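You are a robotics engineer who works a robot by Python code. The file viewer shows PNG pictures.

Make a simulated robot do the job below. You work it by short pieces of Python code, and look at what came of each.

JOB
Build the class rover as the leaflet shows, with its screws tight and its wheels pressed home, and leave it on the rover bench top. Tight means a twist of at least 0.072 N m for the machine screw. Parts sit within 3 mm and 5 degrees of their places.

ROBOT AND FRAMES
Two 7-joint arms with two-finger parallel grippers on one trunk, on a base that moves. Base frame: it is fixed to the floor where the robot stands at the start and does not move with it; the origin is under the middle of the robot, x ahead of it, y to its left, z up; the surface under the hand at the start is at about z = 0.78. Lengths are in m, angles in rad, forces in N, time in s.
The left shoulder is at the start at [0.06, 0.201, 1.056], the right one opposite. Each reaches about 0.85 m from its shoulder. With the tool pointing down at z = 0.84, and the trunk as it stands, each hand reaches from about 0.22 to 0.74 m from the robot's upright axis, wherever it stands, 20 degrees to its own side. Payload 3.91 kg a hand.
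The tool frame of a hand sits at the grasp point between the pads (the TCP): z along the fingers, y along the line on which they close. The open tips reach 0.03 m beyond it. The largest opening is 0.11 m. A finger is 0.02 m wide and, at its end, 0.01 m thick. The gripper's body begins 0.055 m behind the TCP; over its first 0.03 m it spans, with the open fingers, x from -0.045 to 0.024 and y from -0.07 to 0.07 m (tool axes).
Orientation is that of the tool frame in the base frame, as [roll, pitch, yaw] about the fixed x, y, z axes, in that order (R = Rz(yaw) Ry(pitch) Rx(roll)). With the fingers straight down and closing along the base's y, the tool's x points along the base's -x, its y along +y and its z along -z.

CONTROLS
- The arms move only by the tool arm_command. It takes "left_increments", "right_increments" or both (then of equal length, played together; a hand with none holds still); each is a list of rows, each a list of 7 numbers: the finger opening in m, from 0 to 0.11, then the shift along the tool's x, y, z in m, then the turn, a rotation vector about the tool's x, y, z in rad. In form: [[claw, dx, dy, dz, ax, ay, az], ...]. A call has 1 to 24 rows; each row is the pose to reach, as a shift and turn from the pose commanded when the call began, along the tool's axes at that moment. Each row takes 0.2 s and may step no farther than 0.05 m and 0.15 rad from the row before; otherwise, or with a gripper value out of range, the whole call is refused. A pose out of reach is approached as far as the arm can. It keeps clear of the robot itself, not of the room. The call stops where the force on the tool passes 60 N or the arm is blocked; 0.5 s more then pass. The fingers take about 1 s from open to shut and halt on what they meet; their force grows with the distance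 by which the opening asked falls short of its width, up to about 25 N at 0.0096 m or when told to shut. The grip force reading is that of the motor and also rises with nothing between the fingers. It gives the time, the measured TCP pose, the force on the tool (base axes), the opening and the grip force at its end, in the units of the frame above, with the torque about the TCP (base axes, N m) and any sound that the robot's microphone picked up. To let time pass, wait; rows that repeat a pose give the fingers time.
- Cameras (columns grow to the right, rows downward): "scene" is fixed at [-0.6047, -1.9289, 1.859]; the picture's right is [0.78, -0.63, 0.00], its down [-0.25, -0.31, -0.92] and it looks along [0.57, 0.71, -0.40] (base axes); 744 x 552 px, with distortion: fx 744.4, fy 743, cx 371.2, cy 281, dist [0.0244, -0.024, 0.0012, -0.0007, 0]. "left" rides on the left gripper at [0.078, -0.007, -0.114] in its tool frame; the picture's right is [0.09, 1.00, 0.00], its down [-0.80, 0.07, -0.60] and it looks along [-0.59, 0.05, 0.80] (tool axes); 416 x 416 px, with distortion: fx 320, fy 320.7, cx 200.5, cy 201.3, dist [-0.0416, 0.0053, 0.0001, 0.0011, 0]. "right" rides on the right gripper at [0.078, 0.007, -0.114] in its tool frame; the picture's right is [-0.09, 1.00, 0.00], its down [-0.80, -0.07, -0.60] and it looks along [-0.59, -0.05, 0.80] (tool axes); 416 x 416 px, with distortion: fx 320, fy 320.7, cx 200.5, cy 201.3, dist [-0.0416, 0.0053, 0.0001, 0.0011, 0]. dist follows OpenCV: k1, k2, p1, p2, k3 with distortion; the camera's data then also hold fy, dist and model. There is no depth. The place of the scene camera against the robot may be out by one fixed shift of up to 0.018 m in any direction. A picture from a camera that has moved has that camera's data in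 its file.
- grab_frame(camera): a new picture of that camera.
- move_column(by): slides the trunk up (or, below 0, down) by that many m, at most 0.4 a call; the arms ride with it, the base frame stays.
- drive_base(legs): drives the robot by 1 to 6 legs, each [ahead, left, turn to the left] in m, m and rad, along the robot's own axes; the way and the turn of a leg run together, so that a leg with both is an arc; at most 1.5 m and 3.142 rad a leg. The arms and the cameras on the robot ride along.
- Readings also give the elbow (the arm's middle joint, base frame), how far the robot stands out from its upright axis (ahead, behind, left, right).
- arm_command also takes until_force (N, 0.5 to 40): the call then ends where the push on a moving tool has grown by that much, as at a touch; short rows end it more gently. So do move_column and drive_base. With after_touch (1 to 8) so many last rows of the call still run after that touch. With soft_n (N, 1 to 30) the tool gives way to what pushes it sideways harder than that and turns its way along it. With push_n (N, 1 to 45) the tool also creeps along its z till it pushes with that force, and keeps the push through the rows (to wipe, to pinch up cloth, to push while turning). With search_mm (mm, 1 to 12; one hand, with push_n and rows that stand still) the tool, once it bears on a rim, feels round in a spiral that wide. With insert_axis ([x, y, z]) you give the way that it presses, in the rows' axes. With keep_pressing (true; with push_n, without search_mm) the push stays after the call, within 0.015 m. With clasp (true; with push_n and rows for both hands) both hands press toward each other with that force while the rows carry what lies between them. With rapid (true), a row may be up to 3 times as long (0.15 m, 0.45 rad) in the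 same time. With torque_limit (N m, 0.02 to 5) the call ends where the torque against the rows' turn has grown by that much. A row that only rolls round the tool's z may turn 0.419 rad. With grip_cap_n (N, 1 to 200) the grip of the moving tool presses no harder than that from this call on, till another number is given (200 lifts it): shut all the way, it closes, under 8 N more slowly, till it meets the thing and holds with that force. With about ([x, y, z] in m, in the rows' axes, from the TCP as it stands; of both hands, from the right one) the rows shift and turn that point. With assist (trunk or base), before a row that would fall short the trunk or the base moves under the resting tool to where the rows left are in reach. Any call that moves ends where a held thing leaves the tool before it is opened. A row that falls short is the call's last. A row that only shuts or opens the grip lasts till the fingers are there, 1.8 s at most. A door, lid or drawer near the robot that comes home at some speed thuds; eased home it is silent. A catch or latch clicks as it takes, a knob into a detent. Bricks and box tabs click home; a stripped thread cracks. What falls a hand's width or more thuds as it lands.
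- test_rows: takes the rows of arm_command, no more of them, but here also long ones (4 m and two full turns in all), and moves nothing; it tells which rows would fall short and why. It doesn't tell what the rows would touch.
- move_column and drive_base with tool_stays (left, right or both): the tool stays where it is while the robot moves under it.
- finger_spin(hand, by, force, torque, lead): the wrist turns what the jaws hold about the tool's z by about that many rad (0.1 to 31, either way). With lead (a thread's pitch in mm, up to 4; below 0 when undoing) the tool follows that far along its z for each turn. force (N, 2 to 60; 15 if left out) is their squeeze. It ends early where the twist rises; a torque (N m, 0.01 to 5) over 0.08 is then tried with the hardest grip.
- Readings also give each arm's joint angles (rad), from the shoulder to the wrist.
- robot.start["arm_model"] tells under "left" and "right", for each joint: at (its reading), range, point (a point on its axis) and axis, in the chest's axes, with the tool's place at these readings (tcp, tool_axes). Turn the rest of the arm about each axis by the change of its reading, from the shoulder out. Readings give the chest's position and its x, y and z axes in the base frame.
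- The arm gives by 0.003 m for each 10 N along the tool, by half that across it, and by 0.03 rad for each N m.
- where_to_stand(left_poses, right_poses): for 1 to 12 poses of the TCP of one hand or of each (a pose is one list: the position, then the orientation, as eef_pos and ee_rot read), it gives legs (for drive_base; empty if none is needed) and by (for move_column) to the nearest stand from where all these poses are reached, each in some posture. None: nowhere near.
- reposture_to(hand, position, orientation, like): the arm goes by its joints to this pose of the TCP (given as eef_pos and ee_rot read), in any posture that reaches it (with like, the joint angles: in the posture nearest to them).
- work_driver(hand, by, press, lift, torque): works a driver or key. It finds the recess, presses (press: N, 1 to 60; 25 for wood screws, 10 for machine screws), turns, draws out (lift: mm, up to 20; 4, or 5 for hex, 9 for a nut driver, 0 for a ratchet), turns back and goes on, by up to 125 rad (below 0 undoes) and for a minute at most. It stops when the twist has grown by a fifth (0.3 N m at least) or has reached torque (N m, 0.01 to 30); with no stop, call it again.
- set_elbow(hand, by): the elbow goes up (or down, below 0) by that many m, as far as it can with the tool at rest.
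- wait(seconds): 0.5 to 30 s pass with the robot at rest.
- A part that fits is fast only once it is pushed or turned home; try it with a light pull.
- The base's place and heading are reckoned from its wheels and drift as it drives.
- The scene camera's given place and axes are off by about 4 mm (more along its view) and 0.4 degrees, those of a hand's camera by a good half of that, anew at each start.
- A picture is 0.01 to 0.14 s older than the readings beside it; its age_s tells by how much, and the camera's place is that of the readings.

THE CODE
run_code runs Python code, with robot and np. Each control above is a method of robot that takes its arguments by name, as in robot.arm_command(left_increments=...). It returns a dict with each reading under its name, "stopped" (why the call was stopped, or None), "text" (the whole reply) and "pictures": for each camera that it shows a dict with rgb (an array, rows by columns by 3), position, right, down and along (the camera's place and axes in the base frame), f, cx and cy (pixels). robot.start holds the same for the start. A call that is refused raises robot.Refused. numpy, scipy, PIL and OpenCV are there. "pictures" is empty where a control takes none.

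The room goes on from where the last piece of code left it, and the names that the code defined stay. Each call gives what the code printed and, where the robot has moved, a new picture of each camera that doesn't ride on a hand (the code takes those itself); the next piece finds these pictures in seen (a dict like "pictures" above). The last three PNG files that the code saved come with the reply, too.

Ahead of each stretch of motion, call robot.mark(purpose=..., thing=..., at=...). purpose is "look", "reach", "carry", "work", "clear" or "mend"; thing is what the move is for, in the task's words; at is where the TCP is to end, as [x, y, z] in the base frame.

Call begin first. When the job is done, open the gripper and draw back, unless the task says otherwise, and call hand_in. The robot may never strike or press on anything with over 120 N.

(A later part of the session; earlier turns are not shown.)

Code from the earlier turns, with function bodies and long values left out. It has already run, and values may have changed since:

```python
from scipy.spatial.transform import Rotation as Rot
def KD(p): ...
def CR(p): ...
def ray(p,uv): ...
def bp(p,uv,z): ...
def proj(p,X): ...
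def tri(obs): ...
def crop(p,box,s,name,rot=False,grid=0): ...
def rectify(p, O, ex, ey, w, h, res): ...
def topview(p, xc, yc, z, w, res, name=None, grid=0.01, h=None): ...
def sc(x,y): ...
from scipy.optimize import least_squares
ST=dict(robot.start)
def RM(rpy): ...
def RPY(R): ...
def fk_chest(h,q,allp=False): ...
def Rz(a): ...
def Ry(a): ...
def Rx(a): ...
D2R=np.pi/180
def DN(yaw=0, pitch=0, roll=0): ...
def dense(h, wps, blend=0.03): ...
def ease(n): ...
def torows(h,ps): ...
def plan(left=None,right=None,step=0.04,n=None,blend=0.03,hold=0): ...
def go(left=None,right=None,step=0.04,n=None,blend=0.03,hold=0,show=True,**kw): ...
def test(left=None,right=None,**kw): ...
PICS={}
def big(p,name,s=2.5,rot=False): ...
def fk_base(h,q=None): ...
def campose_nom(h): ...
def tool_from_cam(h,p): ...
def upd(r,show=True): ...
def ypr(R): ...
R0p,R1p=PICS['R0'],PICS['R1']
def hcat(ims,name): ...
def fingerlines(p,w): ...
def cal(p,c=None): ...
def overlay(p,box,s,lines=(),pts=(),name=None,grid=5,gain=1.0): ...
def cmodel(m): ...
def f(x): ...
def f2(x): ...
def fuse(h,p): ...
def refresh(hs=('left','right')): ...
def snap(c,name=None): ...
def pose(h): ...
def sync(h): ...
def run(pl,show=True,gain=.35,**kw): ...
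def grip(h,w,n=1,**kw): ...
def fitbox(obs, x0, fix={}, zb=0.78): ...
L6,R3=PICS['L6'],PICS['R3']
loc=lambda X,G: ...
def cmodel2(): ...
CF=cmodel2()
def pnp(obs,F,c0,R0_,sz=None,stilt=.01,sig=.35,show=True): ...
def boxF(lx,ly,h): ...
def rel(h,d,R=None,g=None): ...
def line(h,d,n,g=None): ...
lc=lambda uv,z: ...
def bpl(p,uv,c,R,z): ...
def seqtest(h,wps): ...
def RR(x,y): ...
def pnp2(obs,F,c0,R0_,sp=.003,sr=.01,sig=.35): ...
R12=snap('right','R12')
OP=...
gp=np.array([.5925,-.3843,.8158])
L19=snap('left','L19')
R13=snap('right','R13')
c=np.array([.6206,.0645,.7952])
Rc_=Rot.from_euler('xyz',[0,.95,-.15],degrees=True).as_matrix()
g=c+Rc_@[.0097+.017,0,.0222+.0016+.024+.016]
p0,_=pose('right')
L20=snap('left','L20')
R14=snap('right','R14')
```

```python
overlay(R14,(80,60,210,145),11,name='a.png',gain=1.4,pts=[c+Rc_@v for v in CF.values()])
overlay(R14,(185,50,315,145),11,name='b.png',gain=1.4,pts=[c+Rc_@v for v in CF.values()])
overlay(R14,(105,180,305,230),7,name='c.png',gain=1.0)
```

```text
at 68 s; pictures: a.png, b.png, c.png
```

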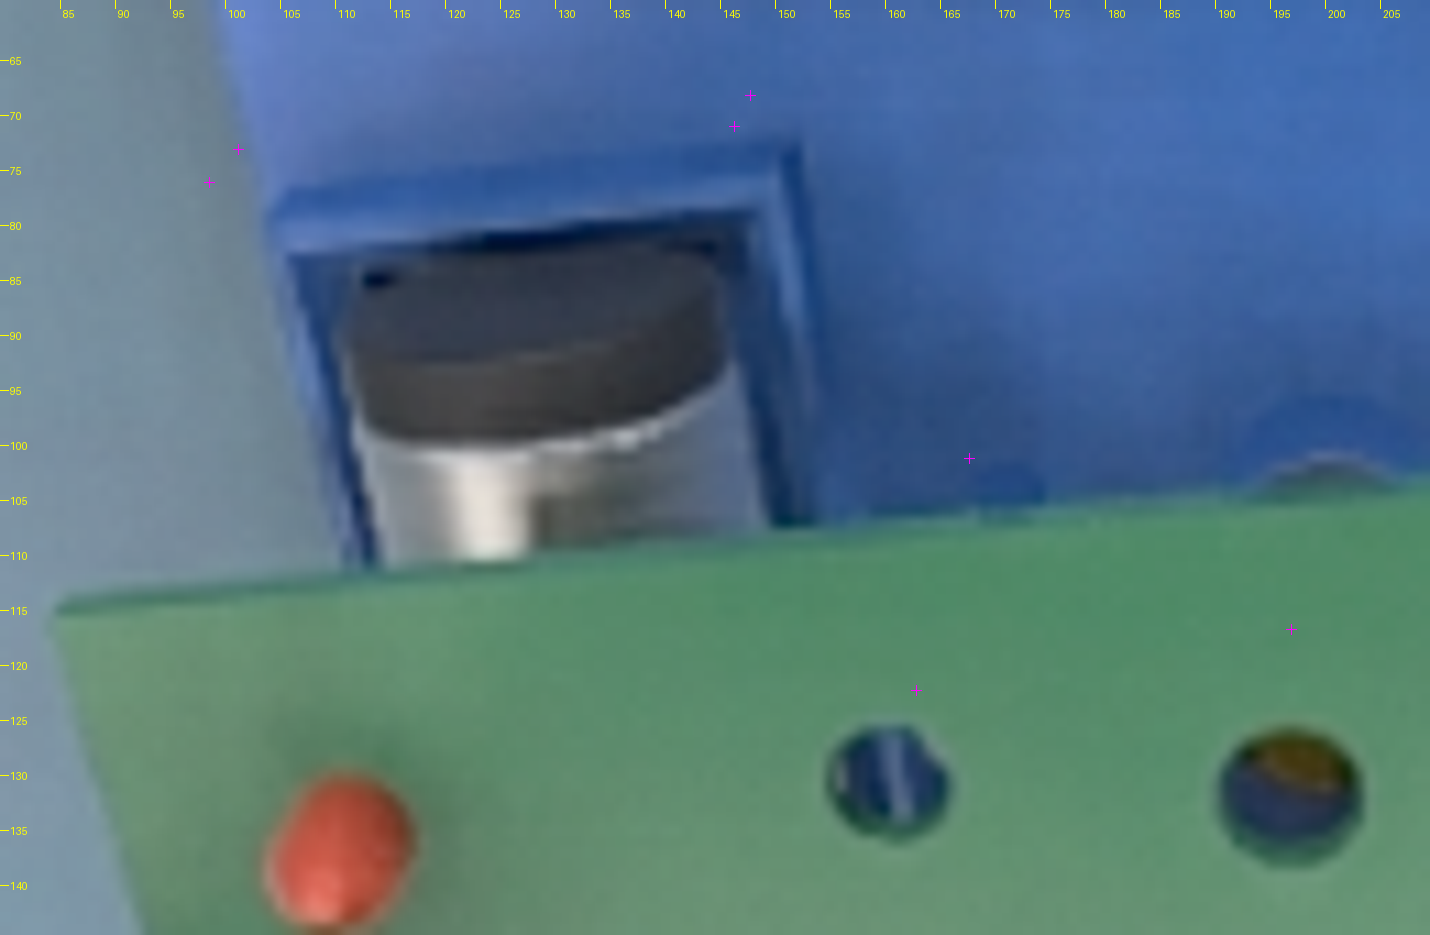

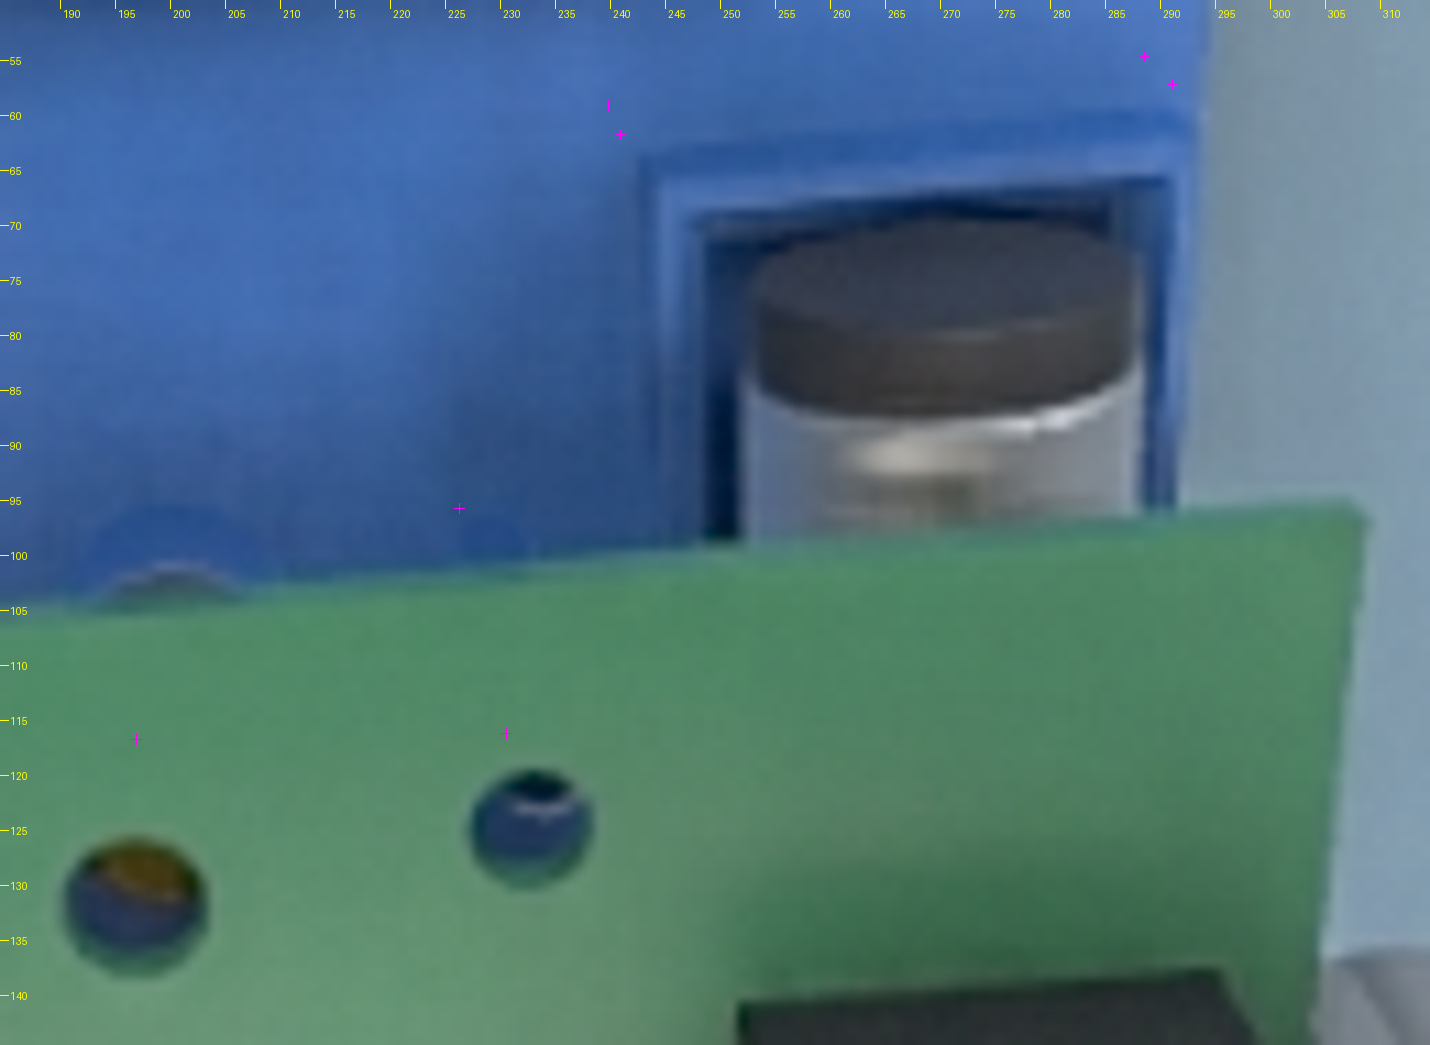

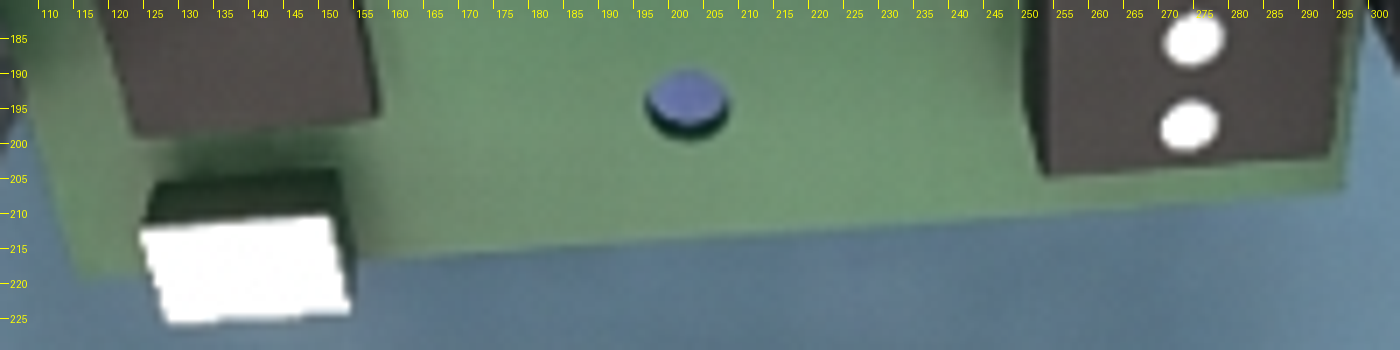

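```python
PF={k:np.array([v[0],v[1],0])/1000 for k,v in dict(h1=(-2,-16),hc=(0,0),h2=(-2,16),hb=(34,0),c1=(-12,-47.7),c2=(-12,47.7),c3=(46,47.7),c4=(46,-47.7)).items()}
O14=dict(pbiR=(152.3,72.4),ptiR=(150.7,75.2),pboR=(106,77.2),ptoR=(103.6,79.8),pbiL=(242.7,63.5),ptiL=(244,66),pboL=(291,59),ptoL=(293.3,61.5),pinbR=(171.1,104.6),pinbL=(229.4,99),pintL=(233.3,120.3))
c1,Rc1=pnp([(R14,O14)],CF,c,Rc_,sz=.001,stilt=.003)
oP=dict(h1=(160.3,130.6),hc=(196.9,132.1),h2=(232.8,124.8),hb=(202.8,194.5),c1=(84.3,115.4),c2=(308.9,96.3),c3=(296.6,207),c4=(115.5,219.3))
b,Rb=pnp([(R14,oP)],PF,[.632,.065,.835],Rc_,sz=.002)
for hk,pk in(('h1','pintR'),('h2','pintL'),('hc','post1'),('hb','post2')): print(hk,((c1+Rc1@CF[pk])-(b+Rb@PF[hk]))@Rc1*1000)
overlay(L20,(145,130,240,200),14,name='a.png',gain=1.3,pts=[c1+Rc1@CF[k] for k in('pintL','pintR','post1','post2','ptoL','xoLto')]+[b+Rb@v for v in PF.values()])
```

```text
pos [0.6231 0.0661 0.7939] rot [ 0.13  0.99 -0.12] rms px 0.22 sd mm [0.08 0.05 0.26]
pos [0.6304 0.0646 0.8361] rot [ 0.11  0.72 -0.54] rms px 0.2 sd mm [0.11 0.07 0.23]
h1 [  3.6983   1.3064 -13.3643]
h2 [  3.4629   1.3877 -13.3574]
hc [  3.095    1.3618 -20.1357]
hb [  3.039    1.6118 -20.3021]
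at 68 s; pictures: a.png
```

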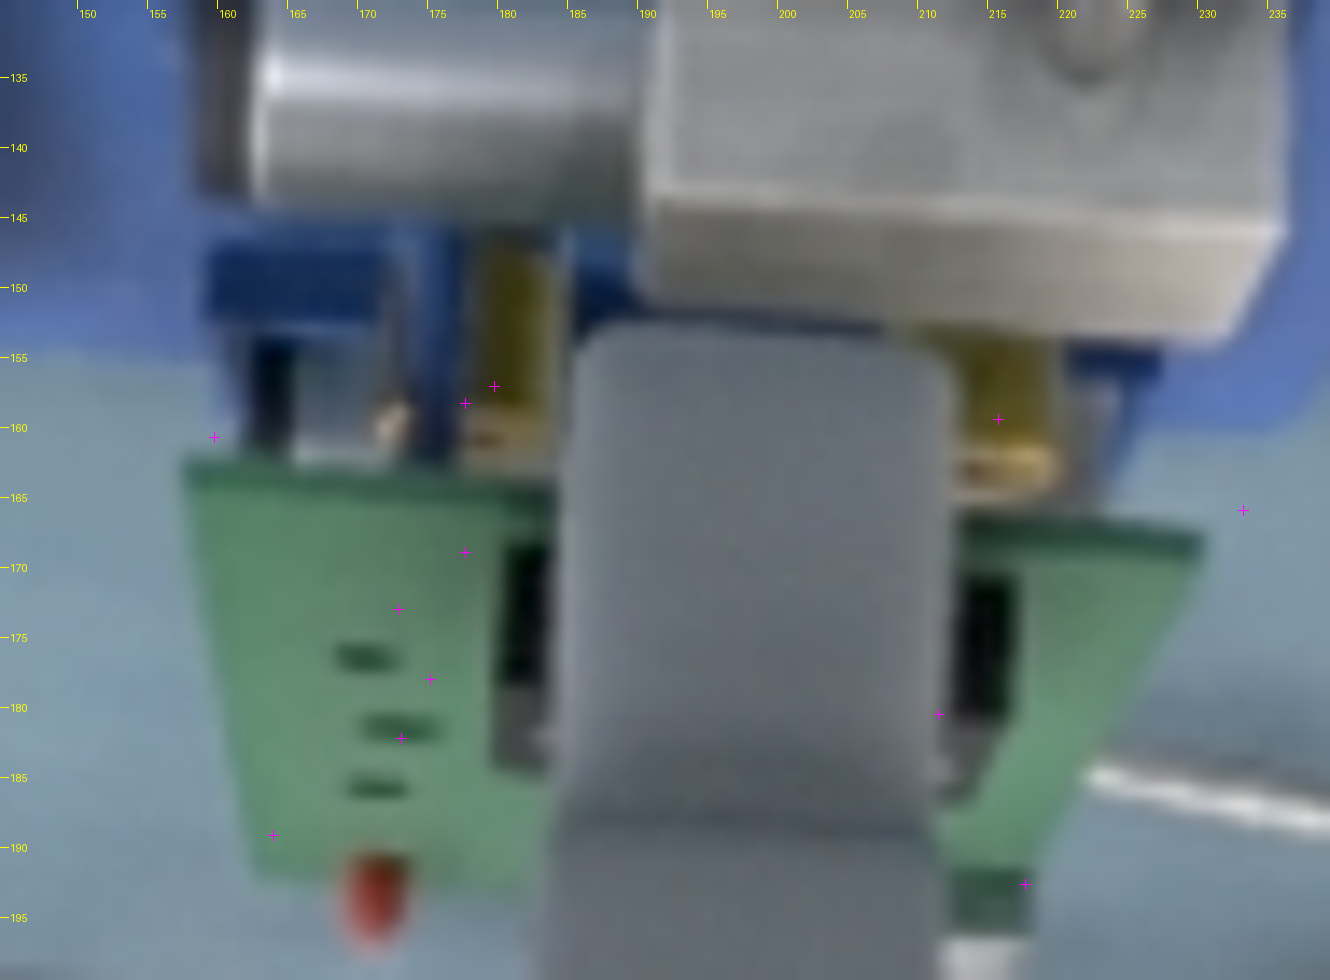

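```python
p0,Q=pose('right')
d=Rc1@[.0034,.0014,-.009]
go(right=[(p0+d,Rz(.42*D2R)@Q)],n=4)
R15=snap('right','R15')
overlay(R15,(95,55,305,145),7,name='a.png',gain=1.4)
overlay(R15,(145,112,250,145),14,name='b.png',gain=1.6)
```

```text
t 69.4 stopped: None
  left [0.647  0.2174 0.8843] ypr [-89.85  41.96  -0.12] F [-0.2, 0.3, -1.0] M [0.01, -0.02, -0.02] w 0.0843 gf 0.0
  right [0.6524 0.0655 0.8504] ypr [ 0.26 -0.9   0.13] F [-0.4, -0.2, -0.5] M [0.03, -0.02, 0.04] w 0.0948 gf 24.8
  err right [ 0.4 -0.3  0.7] [0.05 0.02 0.06]
at 69 s; pictures: scene, a.png, b.png
```

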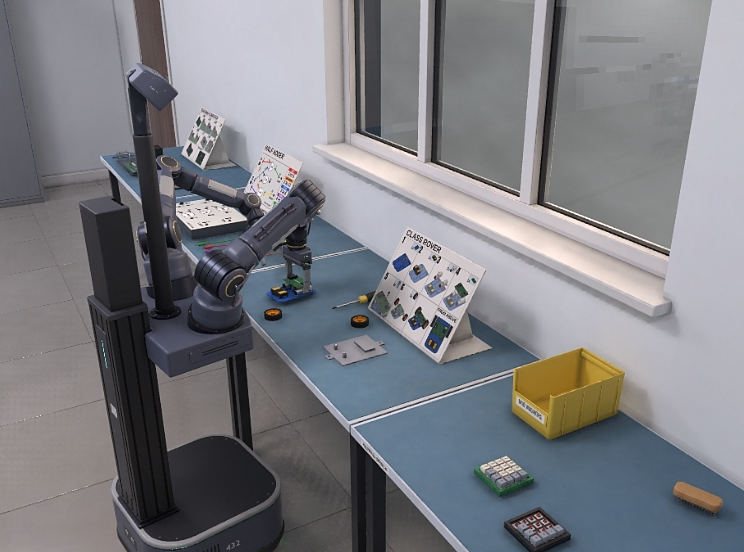

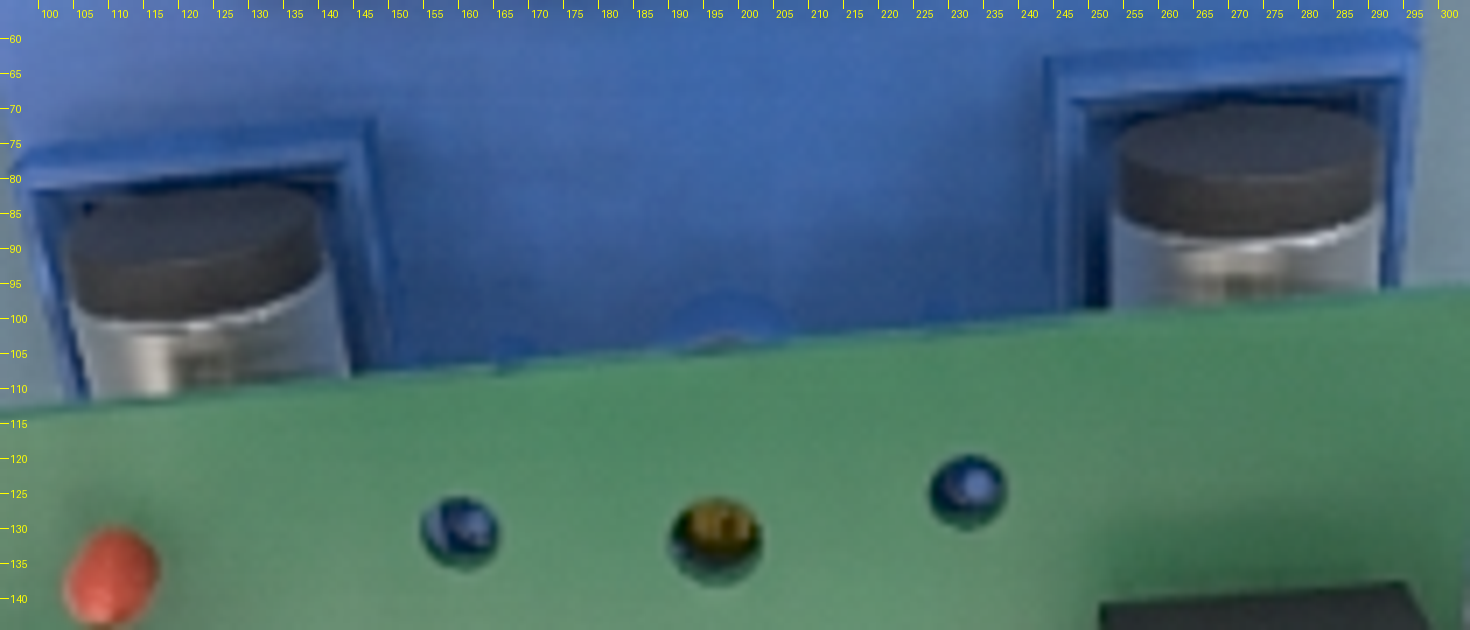

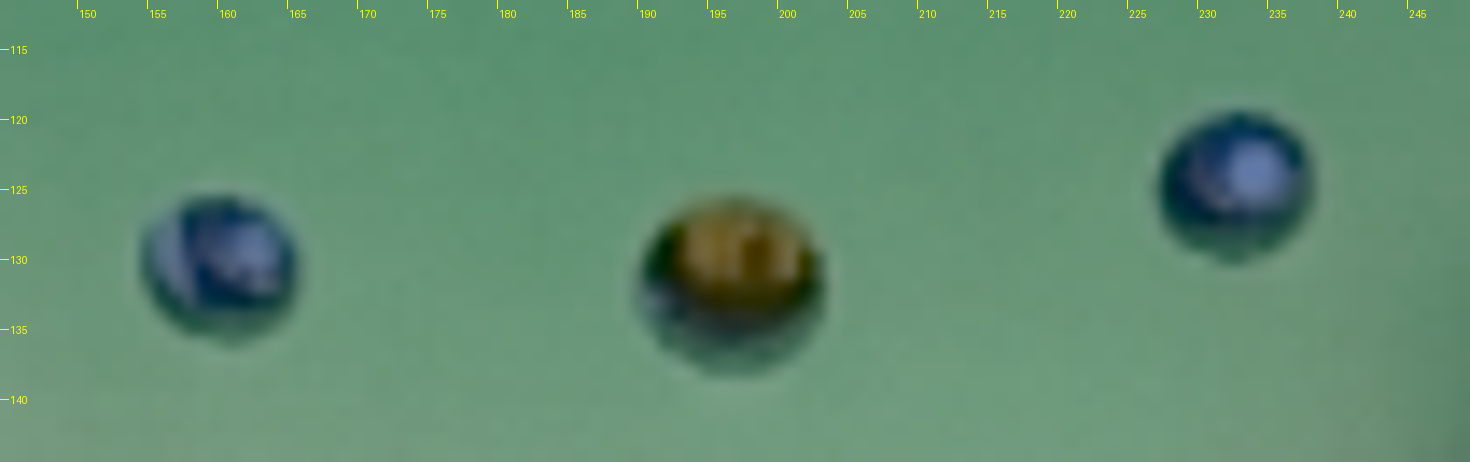

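```python
p0,Q=pose('right')
pl={'right':[(p0+Rc1@[.0004,.00055,-d],Q,.08) for d in(.001,.003,.005,.007,.009,.0105,.012,.0135,.015)]}
run(pl,until_force=4)
R16=snap('right','R16');L21=snap('left','L21')
overlay(R16,(135,105,260,210),10,name='a.png',gain=1.5);overlay(L21,(145,110,250,200),12,name='b.png',gain=1.2)
```

```text
t 71.4 stopped: stopped in row 7 (right hand): the force on the tool changed by as much as was asked; the commanded pose now lies on the row's line, as far along as the tool got
  left [0.647  0.2173 0.8843] ypr [-89.87  42.03  -0.14] F [-0.2, -0.9, 0.4] M [-0.02, 0.01, -0.01] w 0.0843 gf 0.1
  right [0.6532 0.0658 0.8428] ypr [ 0.24 -0.87  0.09] F [0.0, 0.5, 0.3] M [-0.02, -0.02, 0.02] w 0.0948 gf 25.5
  > stopped in row 7 (right hand): the force on the tool changed by as much as was asked; the commanded pose now lies on the row's line, as far along as the tool got
  err right [ 0.9 -0.5  7.9] [-0.01 -0.02  0.02]
at 71 s; pictures: scene, a.png, b.png
```

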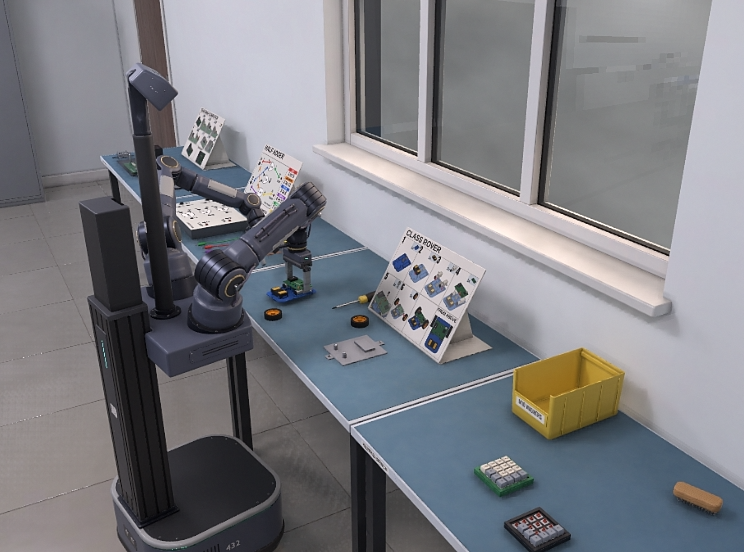

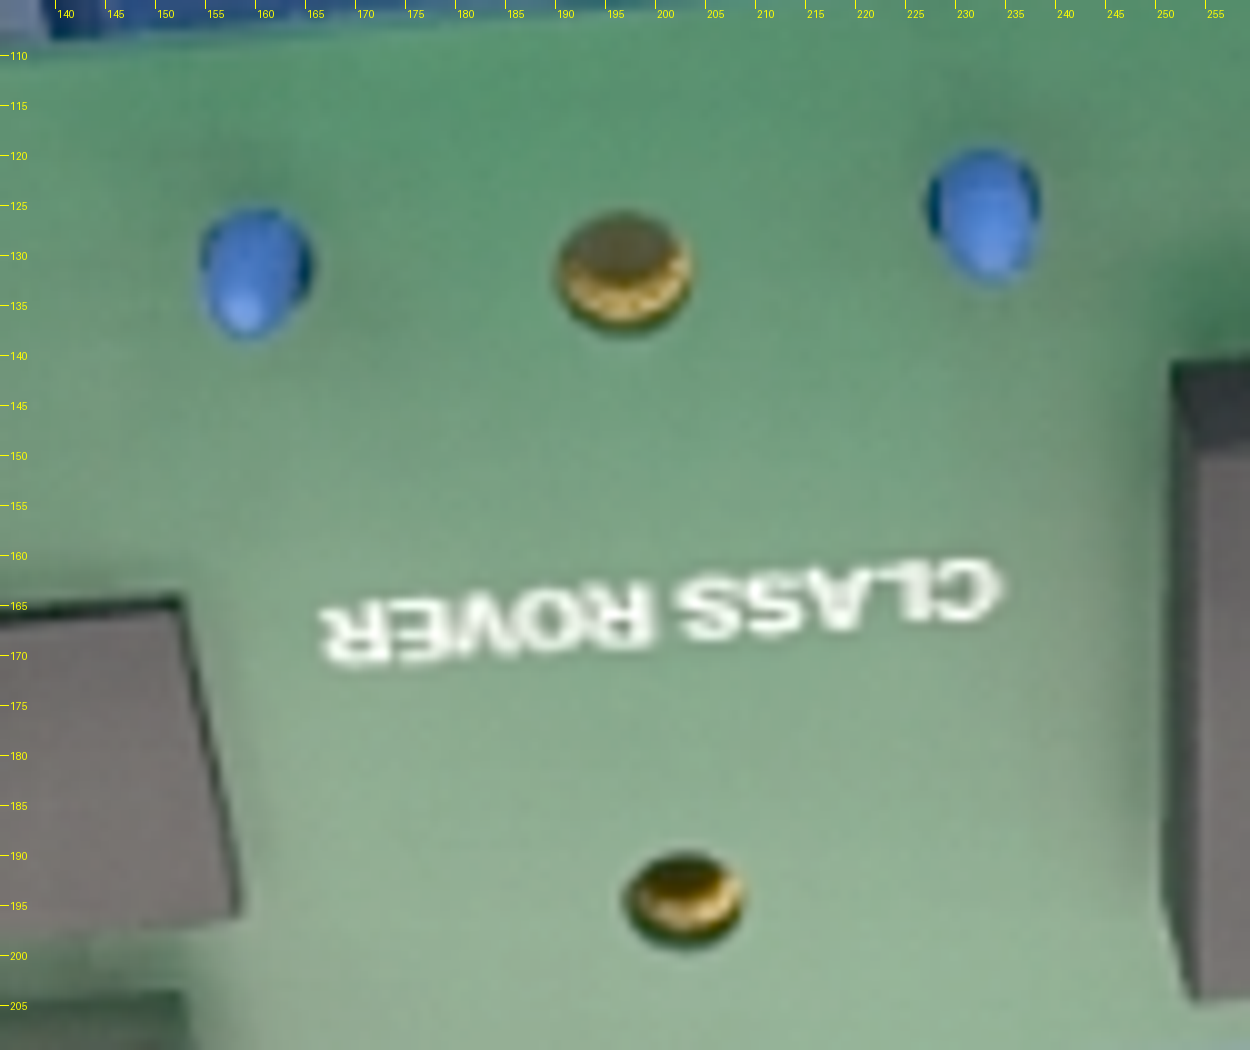

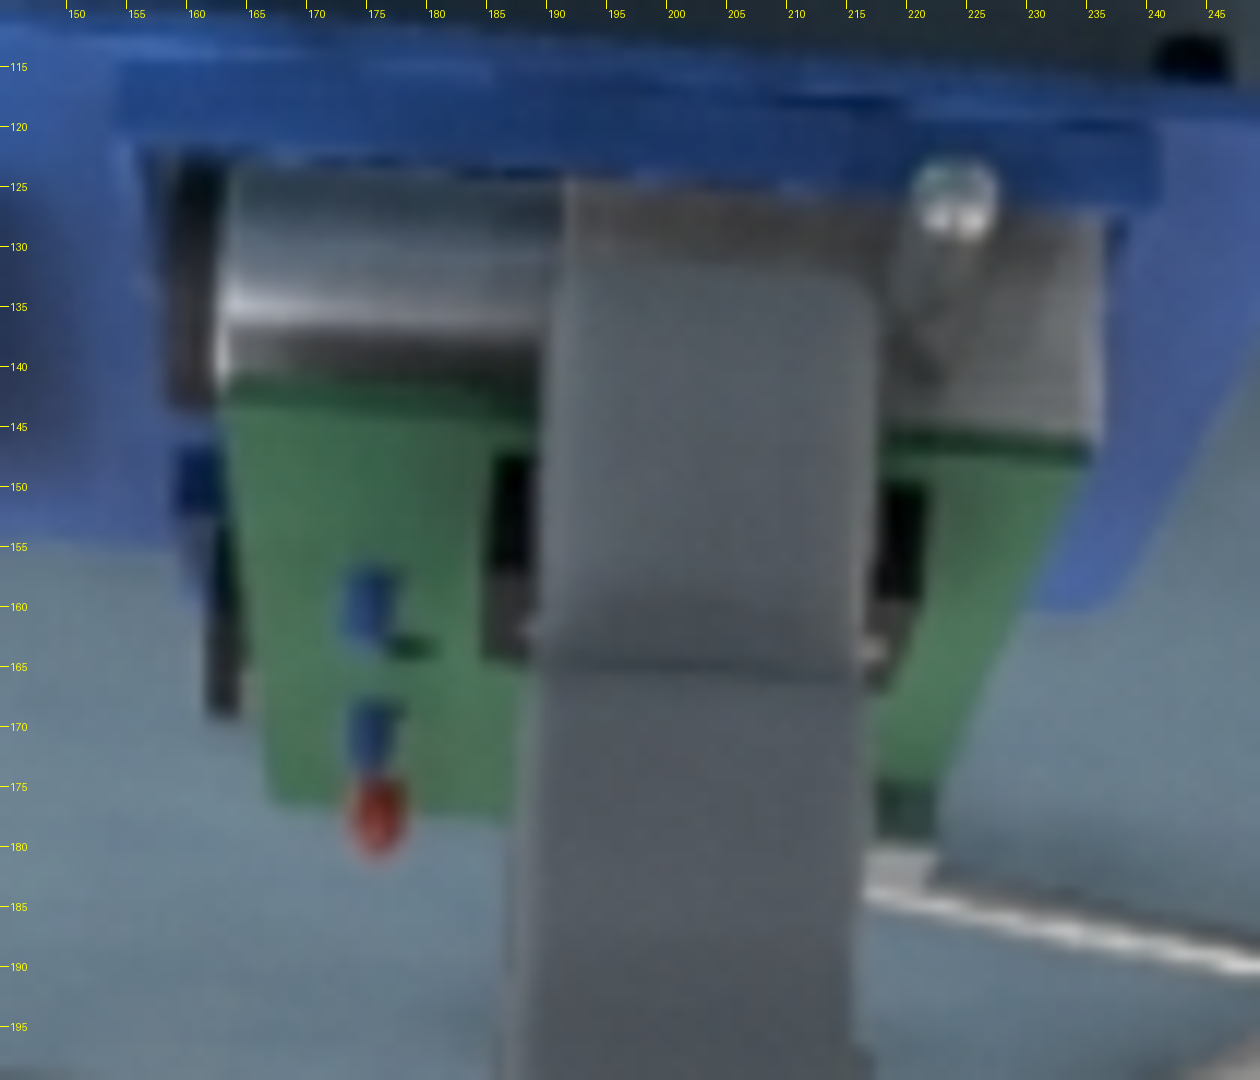

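```python
robot.mark(purpose='clear',thing='circuit board',at=[0.653,0.066,0.88])
grip('right',.109,show=False)
SA=np.array([.5127,-.3426,.8006]);SB=np.array([.5035,-.3973,.8007])
g=SA+[0,0,.0295+.012]
robot.mark(purpose='reach',thing='first screw',at=g.tolist())
p0,_=pose('right')
go(right=[(p0+[0,0,.045],),(g+[0,.03,.04],DN(0),.022),(g+[0,0,.02],),(g,)],step=.045,blend=.025)
R17=snap('right','R17');L22=snap('left','L22')
big(R17,'r.png',3);overlay(R17,(165,100,235,190),13,name='a.png',pts=[SA]);overlay(L22,(145,110,250,200),12,name='b.png',gain=1.2)
```

```text
t 76.1 stopped: None
  left [0.6472 0.2163 0.8848] ypr [-89.87  41.89  -0.19] F [-0.1, -0.7, -0.1] M [0.0, 0.0, 0.03] w 0.0843 gf 0.1
  right [ 0.5123 -0.3425  0.8419] ypr [-0.26 -0.22  0.2 ] F [0.3, 0.6, -0.1] M [-0.01, -0.02, -0.01] w 0.0223 gf 0.0
  err right [-0.4  0.1 -0.2] [ 0.2   0.22 -0.25]
at 76 s; pictures: scene, r.png, a.png, b.png
```

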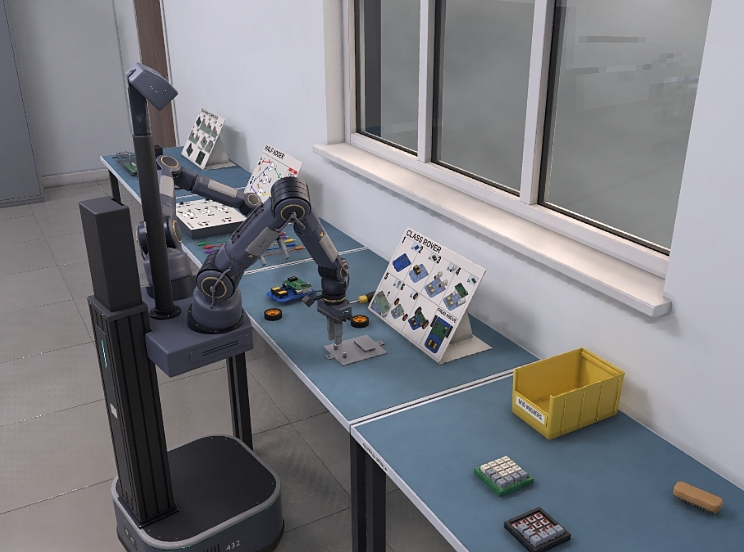

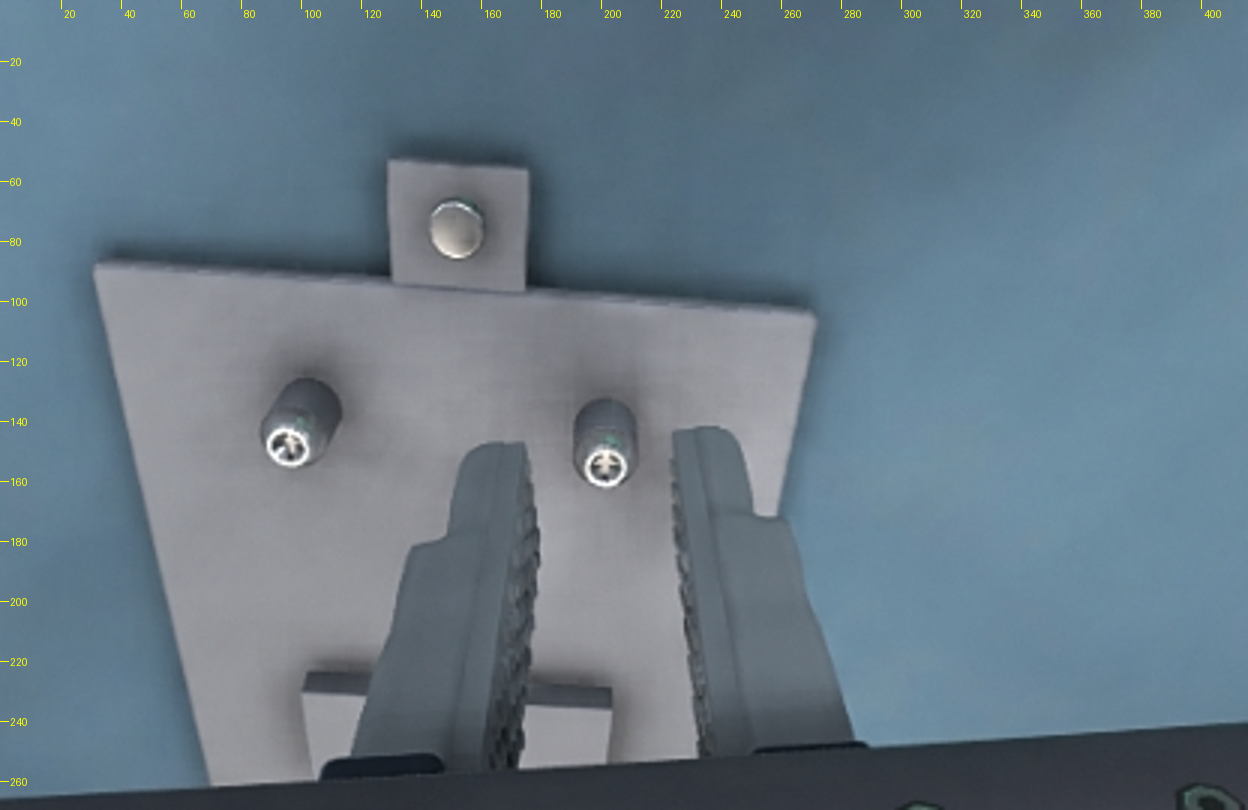

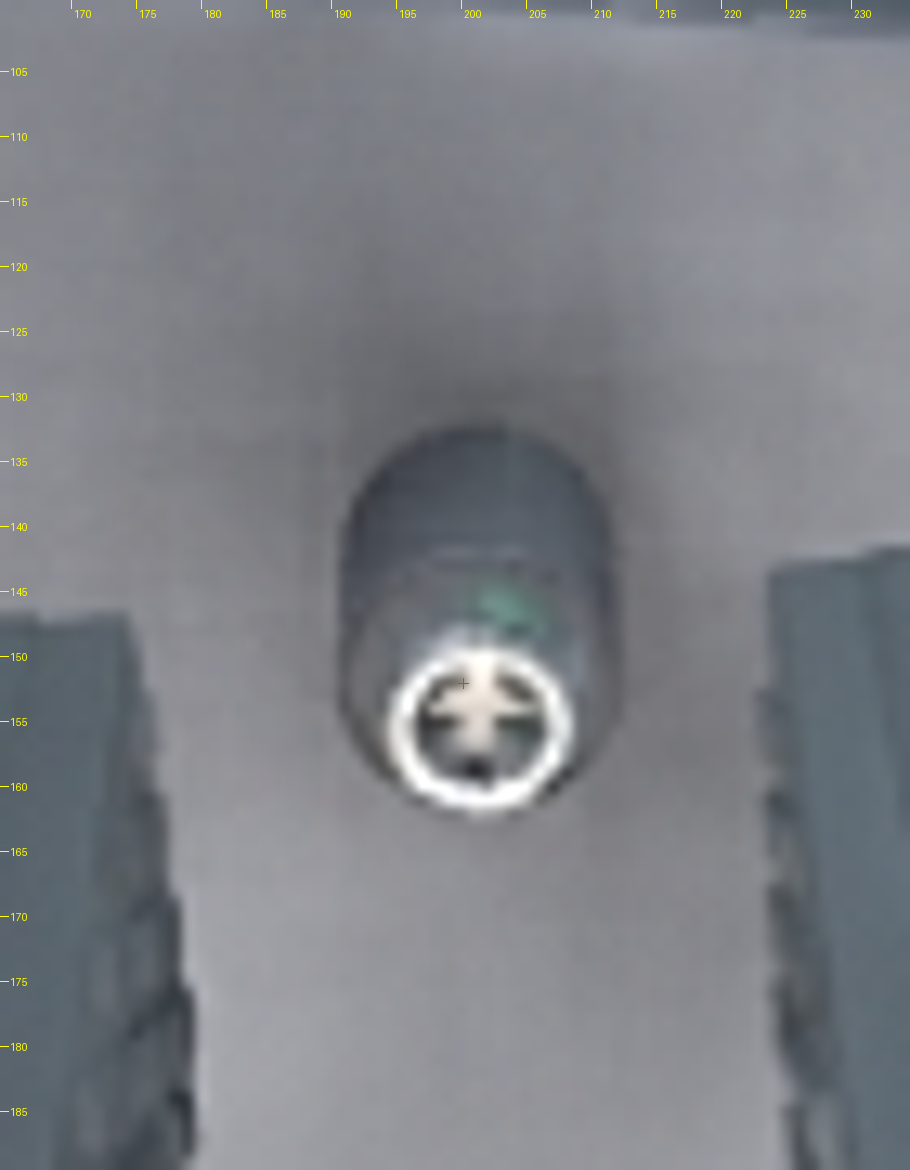

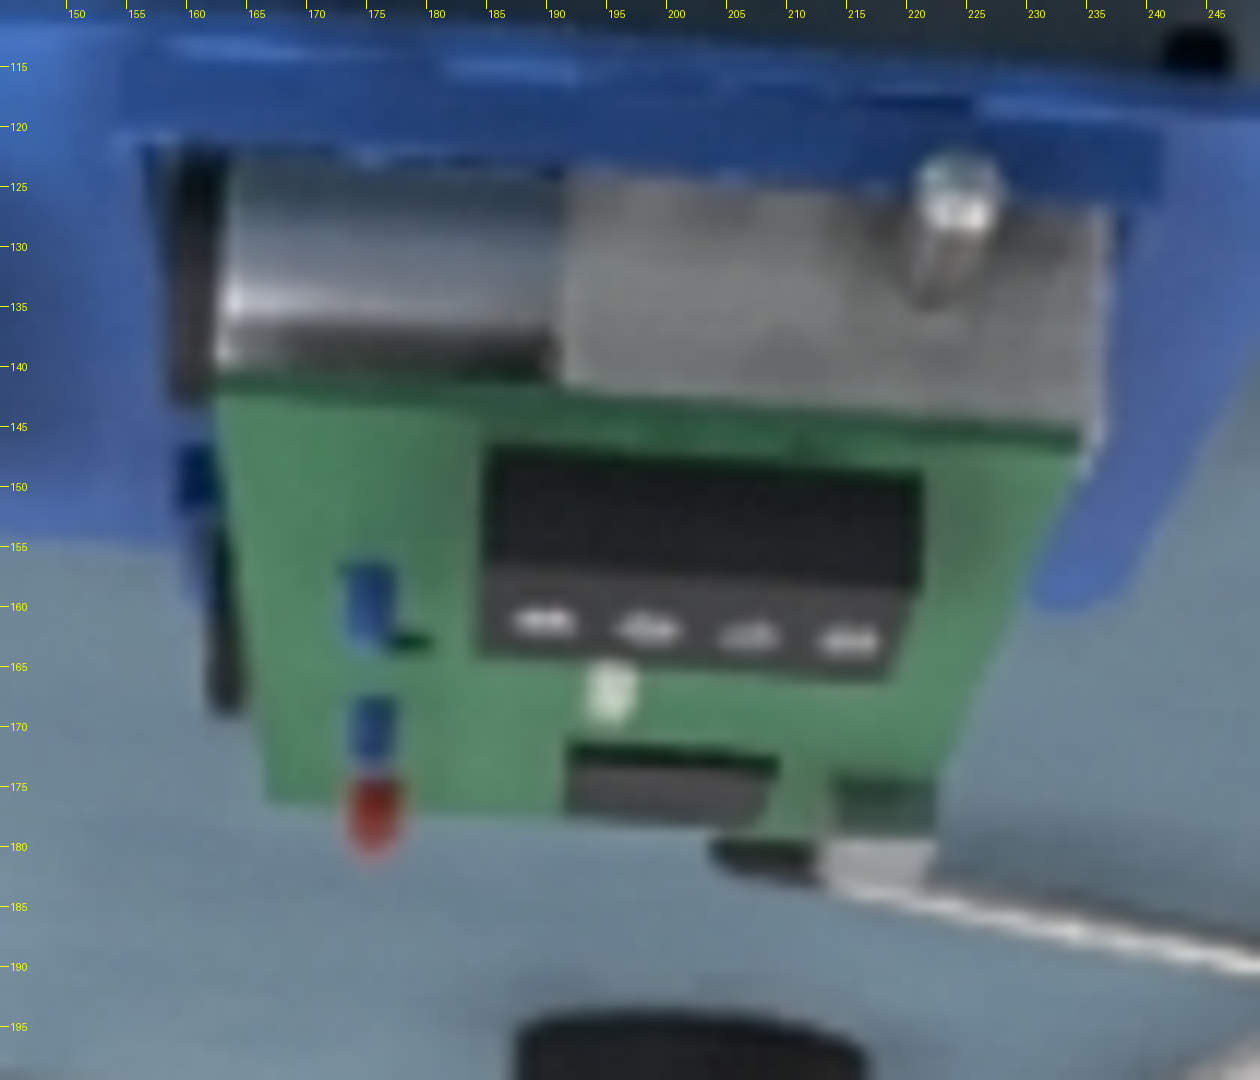

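```python
print(tri([(R17,(201.6,155.5)),(R3,(198.5,225.2)),(R0p,(199.1,157.6))]))
print(tri([(R17,(95.7,148.6)),(R3,(136.2,246)),(R0p,(155.5,154.7))]))
print('corner',tri([(R17,(272,105)),(R3,(230,173)),(R0p,(228.8,136.5))]))
print('bolt',tri([(R17,(151.8,77)),(R3,(148.3,191.8)),(R0p,(179.4,126))]))
for z in(.7995,.8005,.8015):
    X=bp(R17,(201.6,155.5),z);XB=bp(R17,(95.7,148.6),z)
    zs=[least_squares(lambda s:proj(R17,[X[0],X[1],s[0]])[1]-v,[.79],x_scale=.001).x[0] for v in(151.3,141.3)]
    print(z,X,XB,np.linalg.norm(X-XB),zs)
print(ST['left_joint angles'])
overlay(R17,(75,115,125,165),18,name='a.png',gain=1.3)
```

```text
(array([ 0.5133, -0.3424,  0.8007]), array([0.0013, 0.0012, 0.0001]))
(array([ 0.5045, -0.3974,  0.8   ]), array([0.0013, 0.0012, 0.0001]))
corner (array([ 0.4964, -0.3027,  0.7821]), array([0.0013, 0.0013, 0.0004]))
bolt (array([ 0.4756, -0.3642,  0.7836]), array([0.0013, 0.0014, 0.0003]))
0.7995 [ 0.5154 -0.3421  0.7995] [ 0.506  -0.3971  0.7995] 0.05583012679580003 [np.float64(0.7947090756736568), np.float64(0.7823620322188285)]
0.8005 [ 0.5148 -0.342   0.8005] [ 0.5055 -0.3967  0.8005] 0.055460974073971665 [np.float64(0.7957407536019842), np.float64(0.783475349666166)]
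0.8015 [ 0.5143 -0.342   0.8015] [ 0.505  -0.3963  0.8015] 0.05509182135214331 [np.float64(0.7967724315303115), np.float64(0.7845886671135035)]
[0.941, 0.915, 0.895, 1.663, -0.372, 0.937, -1.576]
at 76 s; pictures: a.png
```

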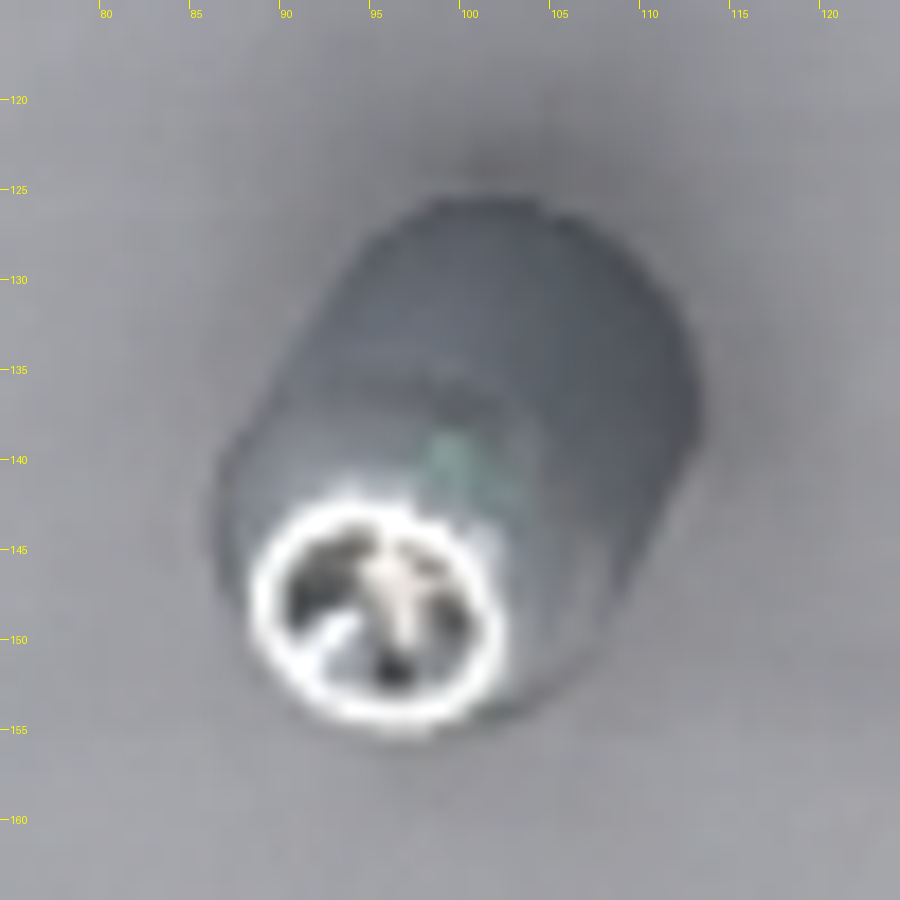

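```python
def vis(h,p,X):  # commanded position that puts the TCP at X, as seen in picture p
    return np.array(X,float)+(pose(h)[0]-p['tcp'][0])
g=vis('right',R17,[.5148,-.342,.8263])
go(right=[(g+[0,0,.006],None,.016),(g,)],n=4,blend=.003)
R18=snap('right','R18')
grip('right',0.0)
R19=snap('right','R19')
hcat([overlay(R18,(165,120,235,200),10,gain=1.2),overlay(R19,(165,120,235,200),10,gain=1.2)],'a.png')
```

```text
t 77.0 stopped: None
  left [0.6472 0.2162 0.8847] ypr [-89.86  41.89  -0.19] F [0.0, 0.0, 0.7] M [-0.02, 0.0, -0.01] w 0.0843 gf 0.1
  right [ 0.5139 -0.3424  0.8255] ypr [-0.2   0.04 -0.09] F [0.1, 0.4, 0.0] M [0.0, -0.01, 0.0] w 0.0165 gf 0.0
  err right [-1.2 -0.4 -0.9] [-0.16 -0.12 -0.11]
t 77.8 stopped: None
  left [0.6472 0.2164 0.8847] ypr [-89.86  41.9   -0.19] F [-0.2, 0.1, -0.2] M [0.03, -0.01, -0.01] w 0.0843 gf 0.0
  right [ 0.5135 -0.3421  0.825 ] ypr [-0.18  0.02 -0.04] F [0.4, 1.0, 0.1] M [0.01, 0.0, -0.01] w 0.0117 gf 24.8
  err right [-1.2  0.1 -1.1] [-0.06 -0.06 -0.06]
at 78 s; pictures: scene, a.png
```

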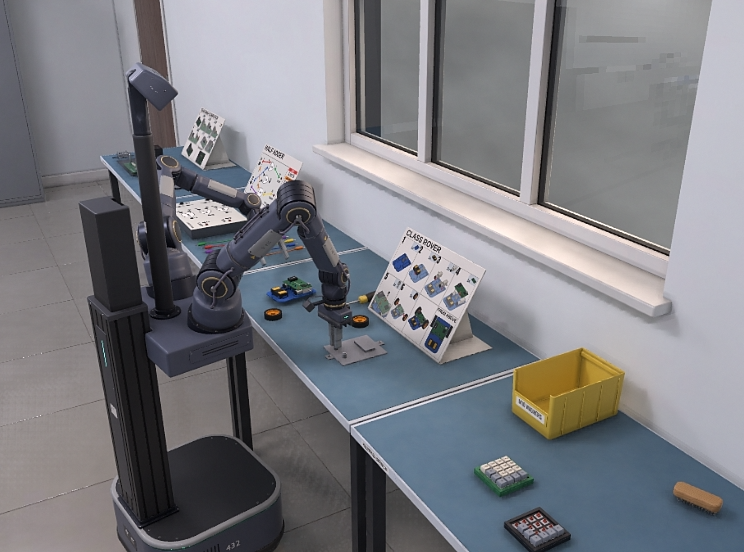

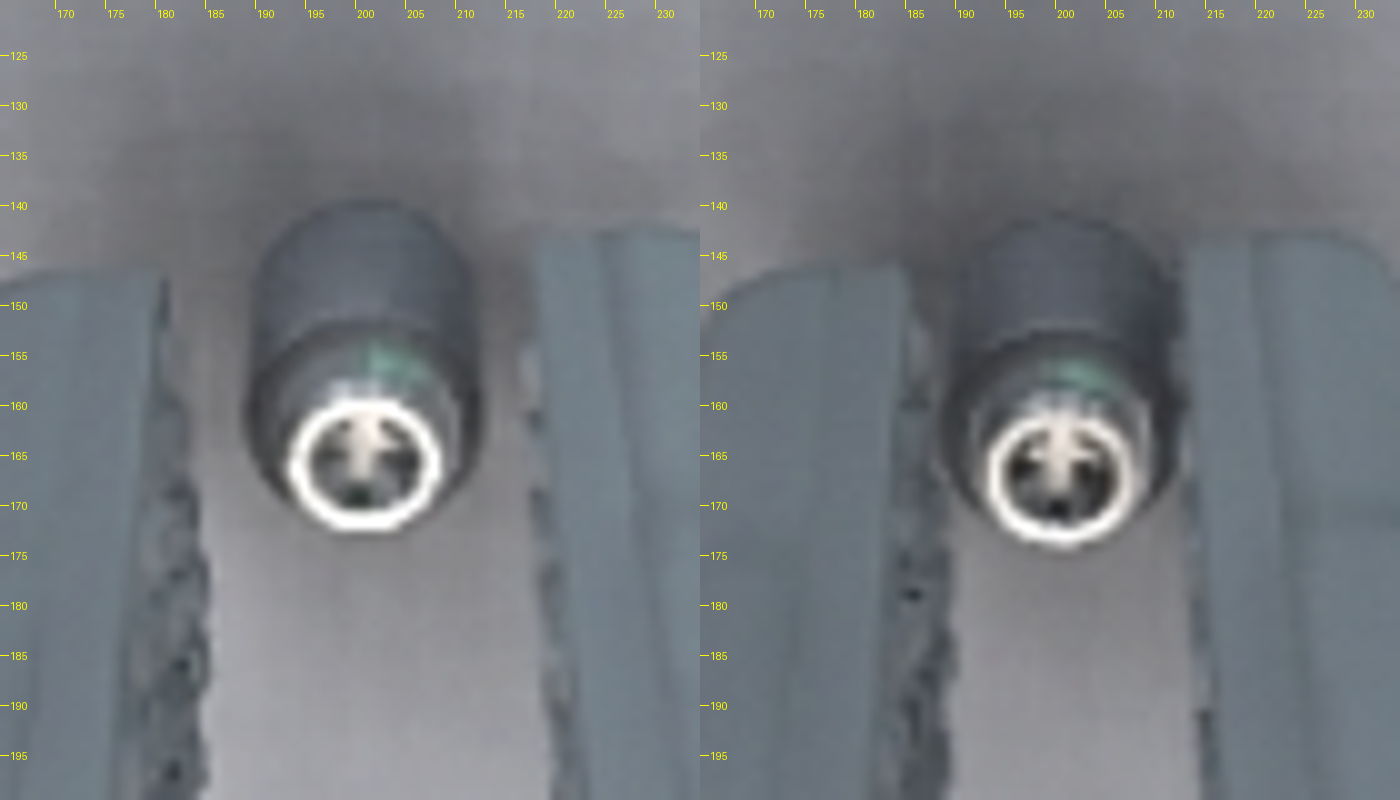

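```python
p0,Q=pose('right')
robot.mark(purpose='mend',thing='first screw',at=(p0+[0,0,.0014]).tolist())
run({'right':[(p0,Q,.0155),(p0+[.0003,0,.0014],Q,.0155),(p0+[.0003,0,.0014],Q,.0155),(p0+[.0003,0,.0014],Q,.0)]})
R19=snap('right','R19')
overlay(R19,(165,120,235,200),10,gain=1.2,name='a.png')
```

```text
t 79.1 stopped: None
  left [0.6473 0.2163 0.8847] ypr [-89.86  41.9   -0.19] F [-0.3, -0.7, -0.6] M [0.02, 0.04, -0.03] w 0.0843 gf 0.0
  right [ 0.5144 -0.3418  0.827 ] ypr [-0.18  0.02 -0.05] F [1.3, 0.6, -0.9] M [0.02, -0.04, -0.02] w 0.0117 gf 25.1
  err right [-0.5  0.4 -0.5] [-0.06 -0.06 -0.05]
at 79 s; pictures: scene, a.png
```

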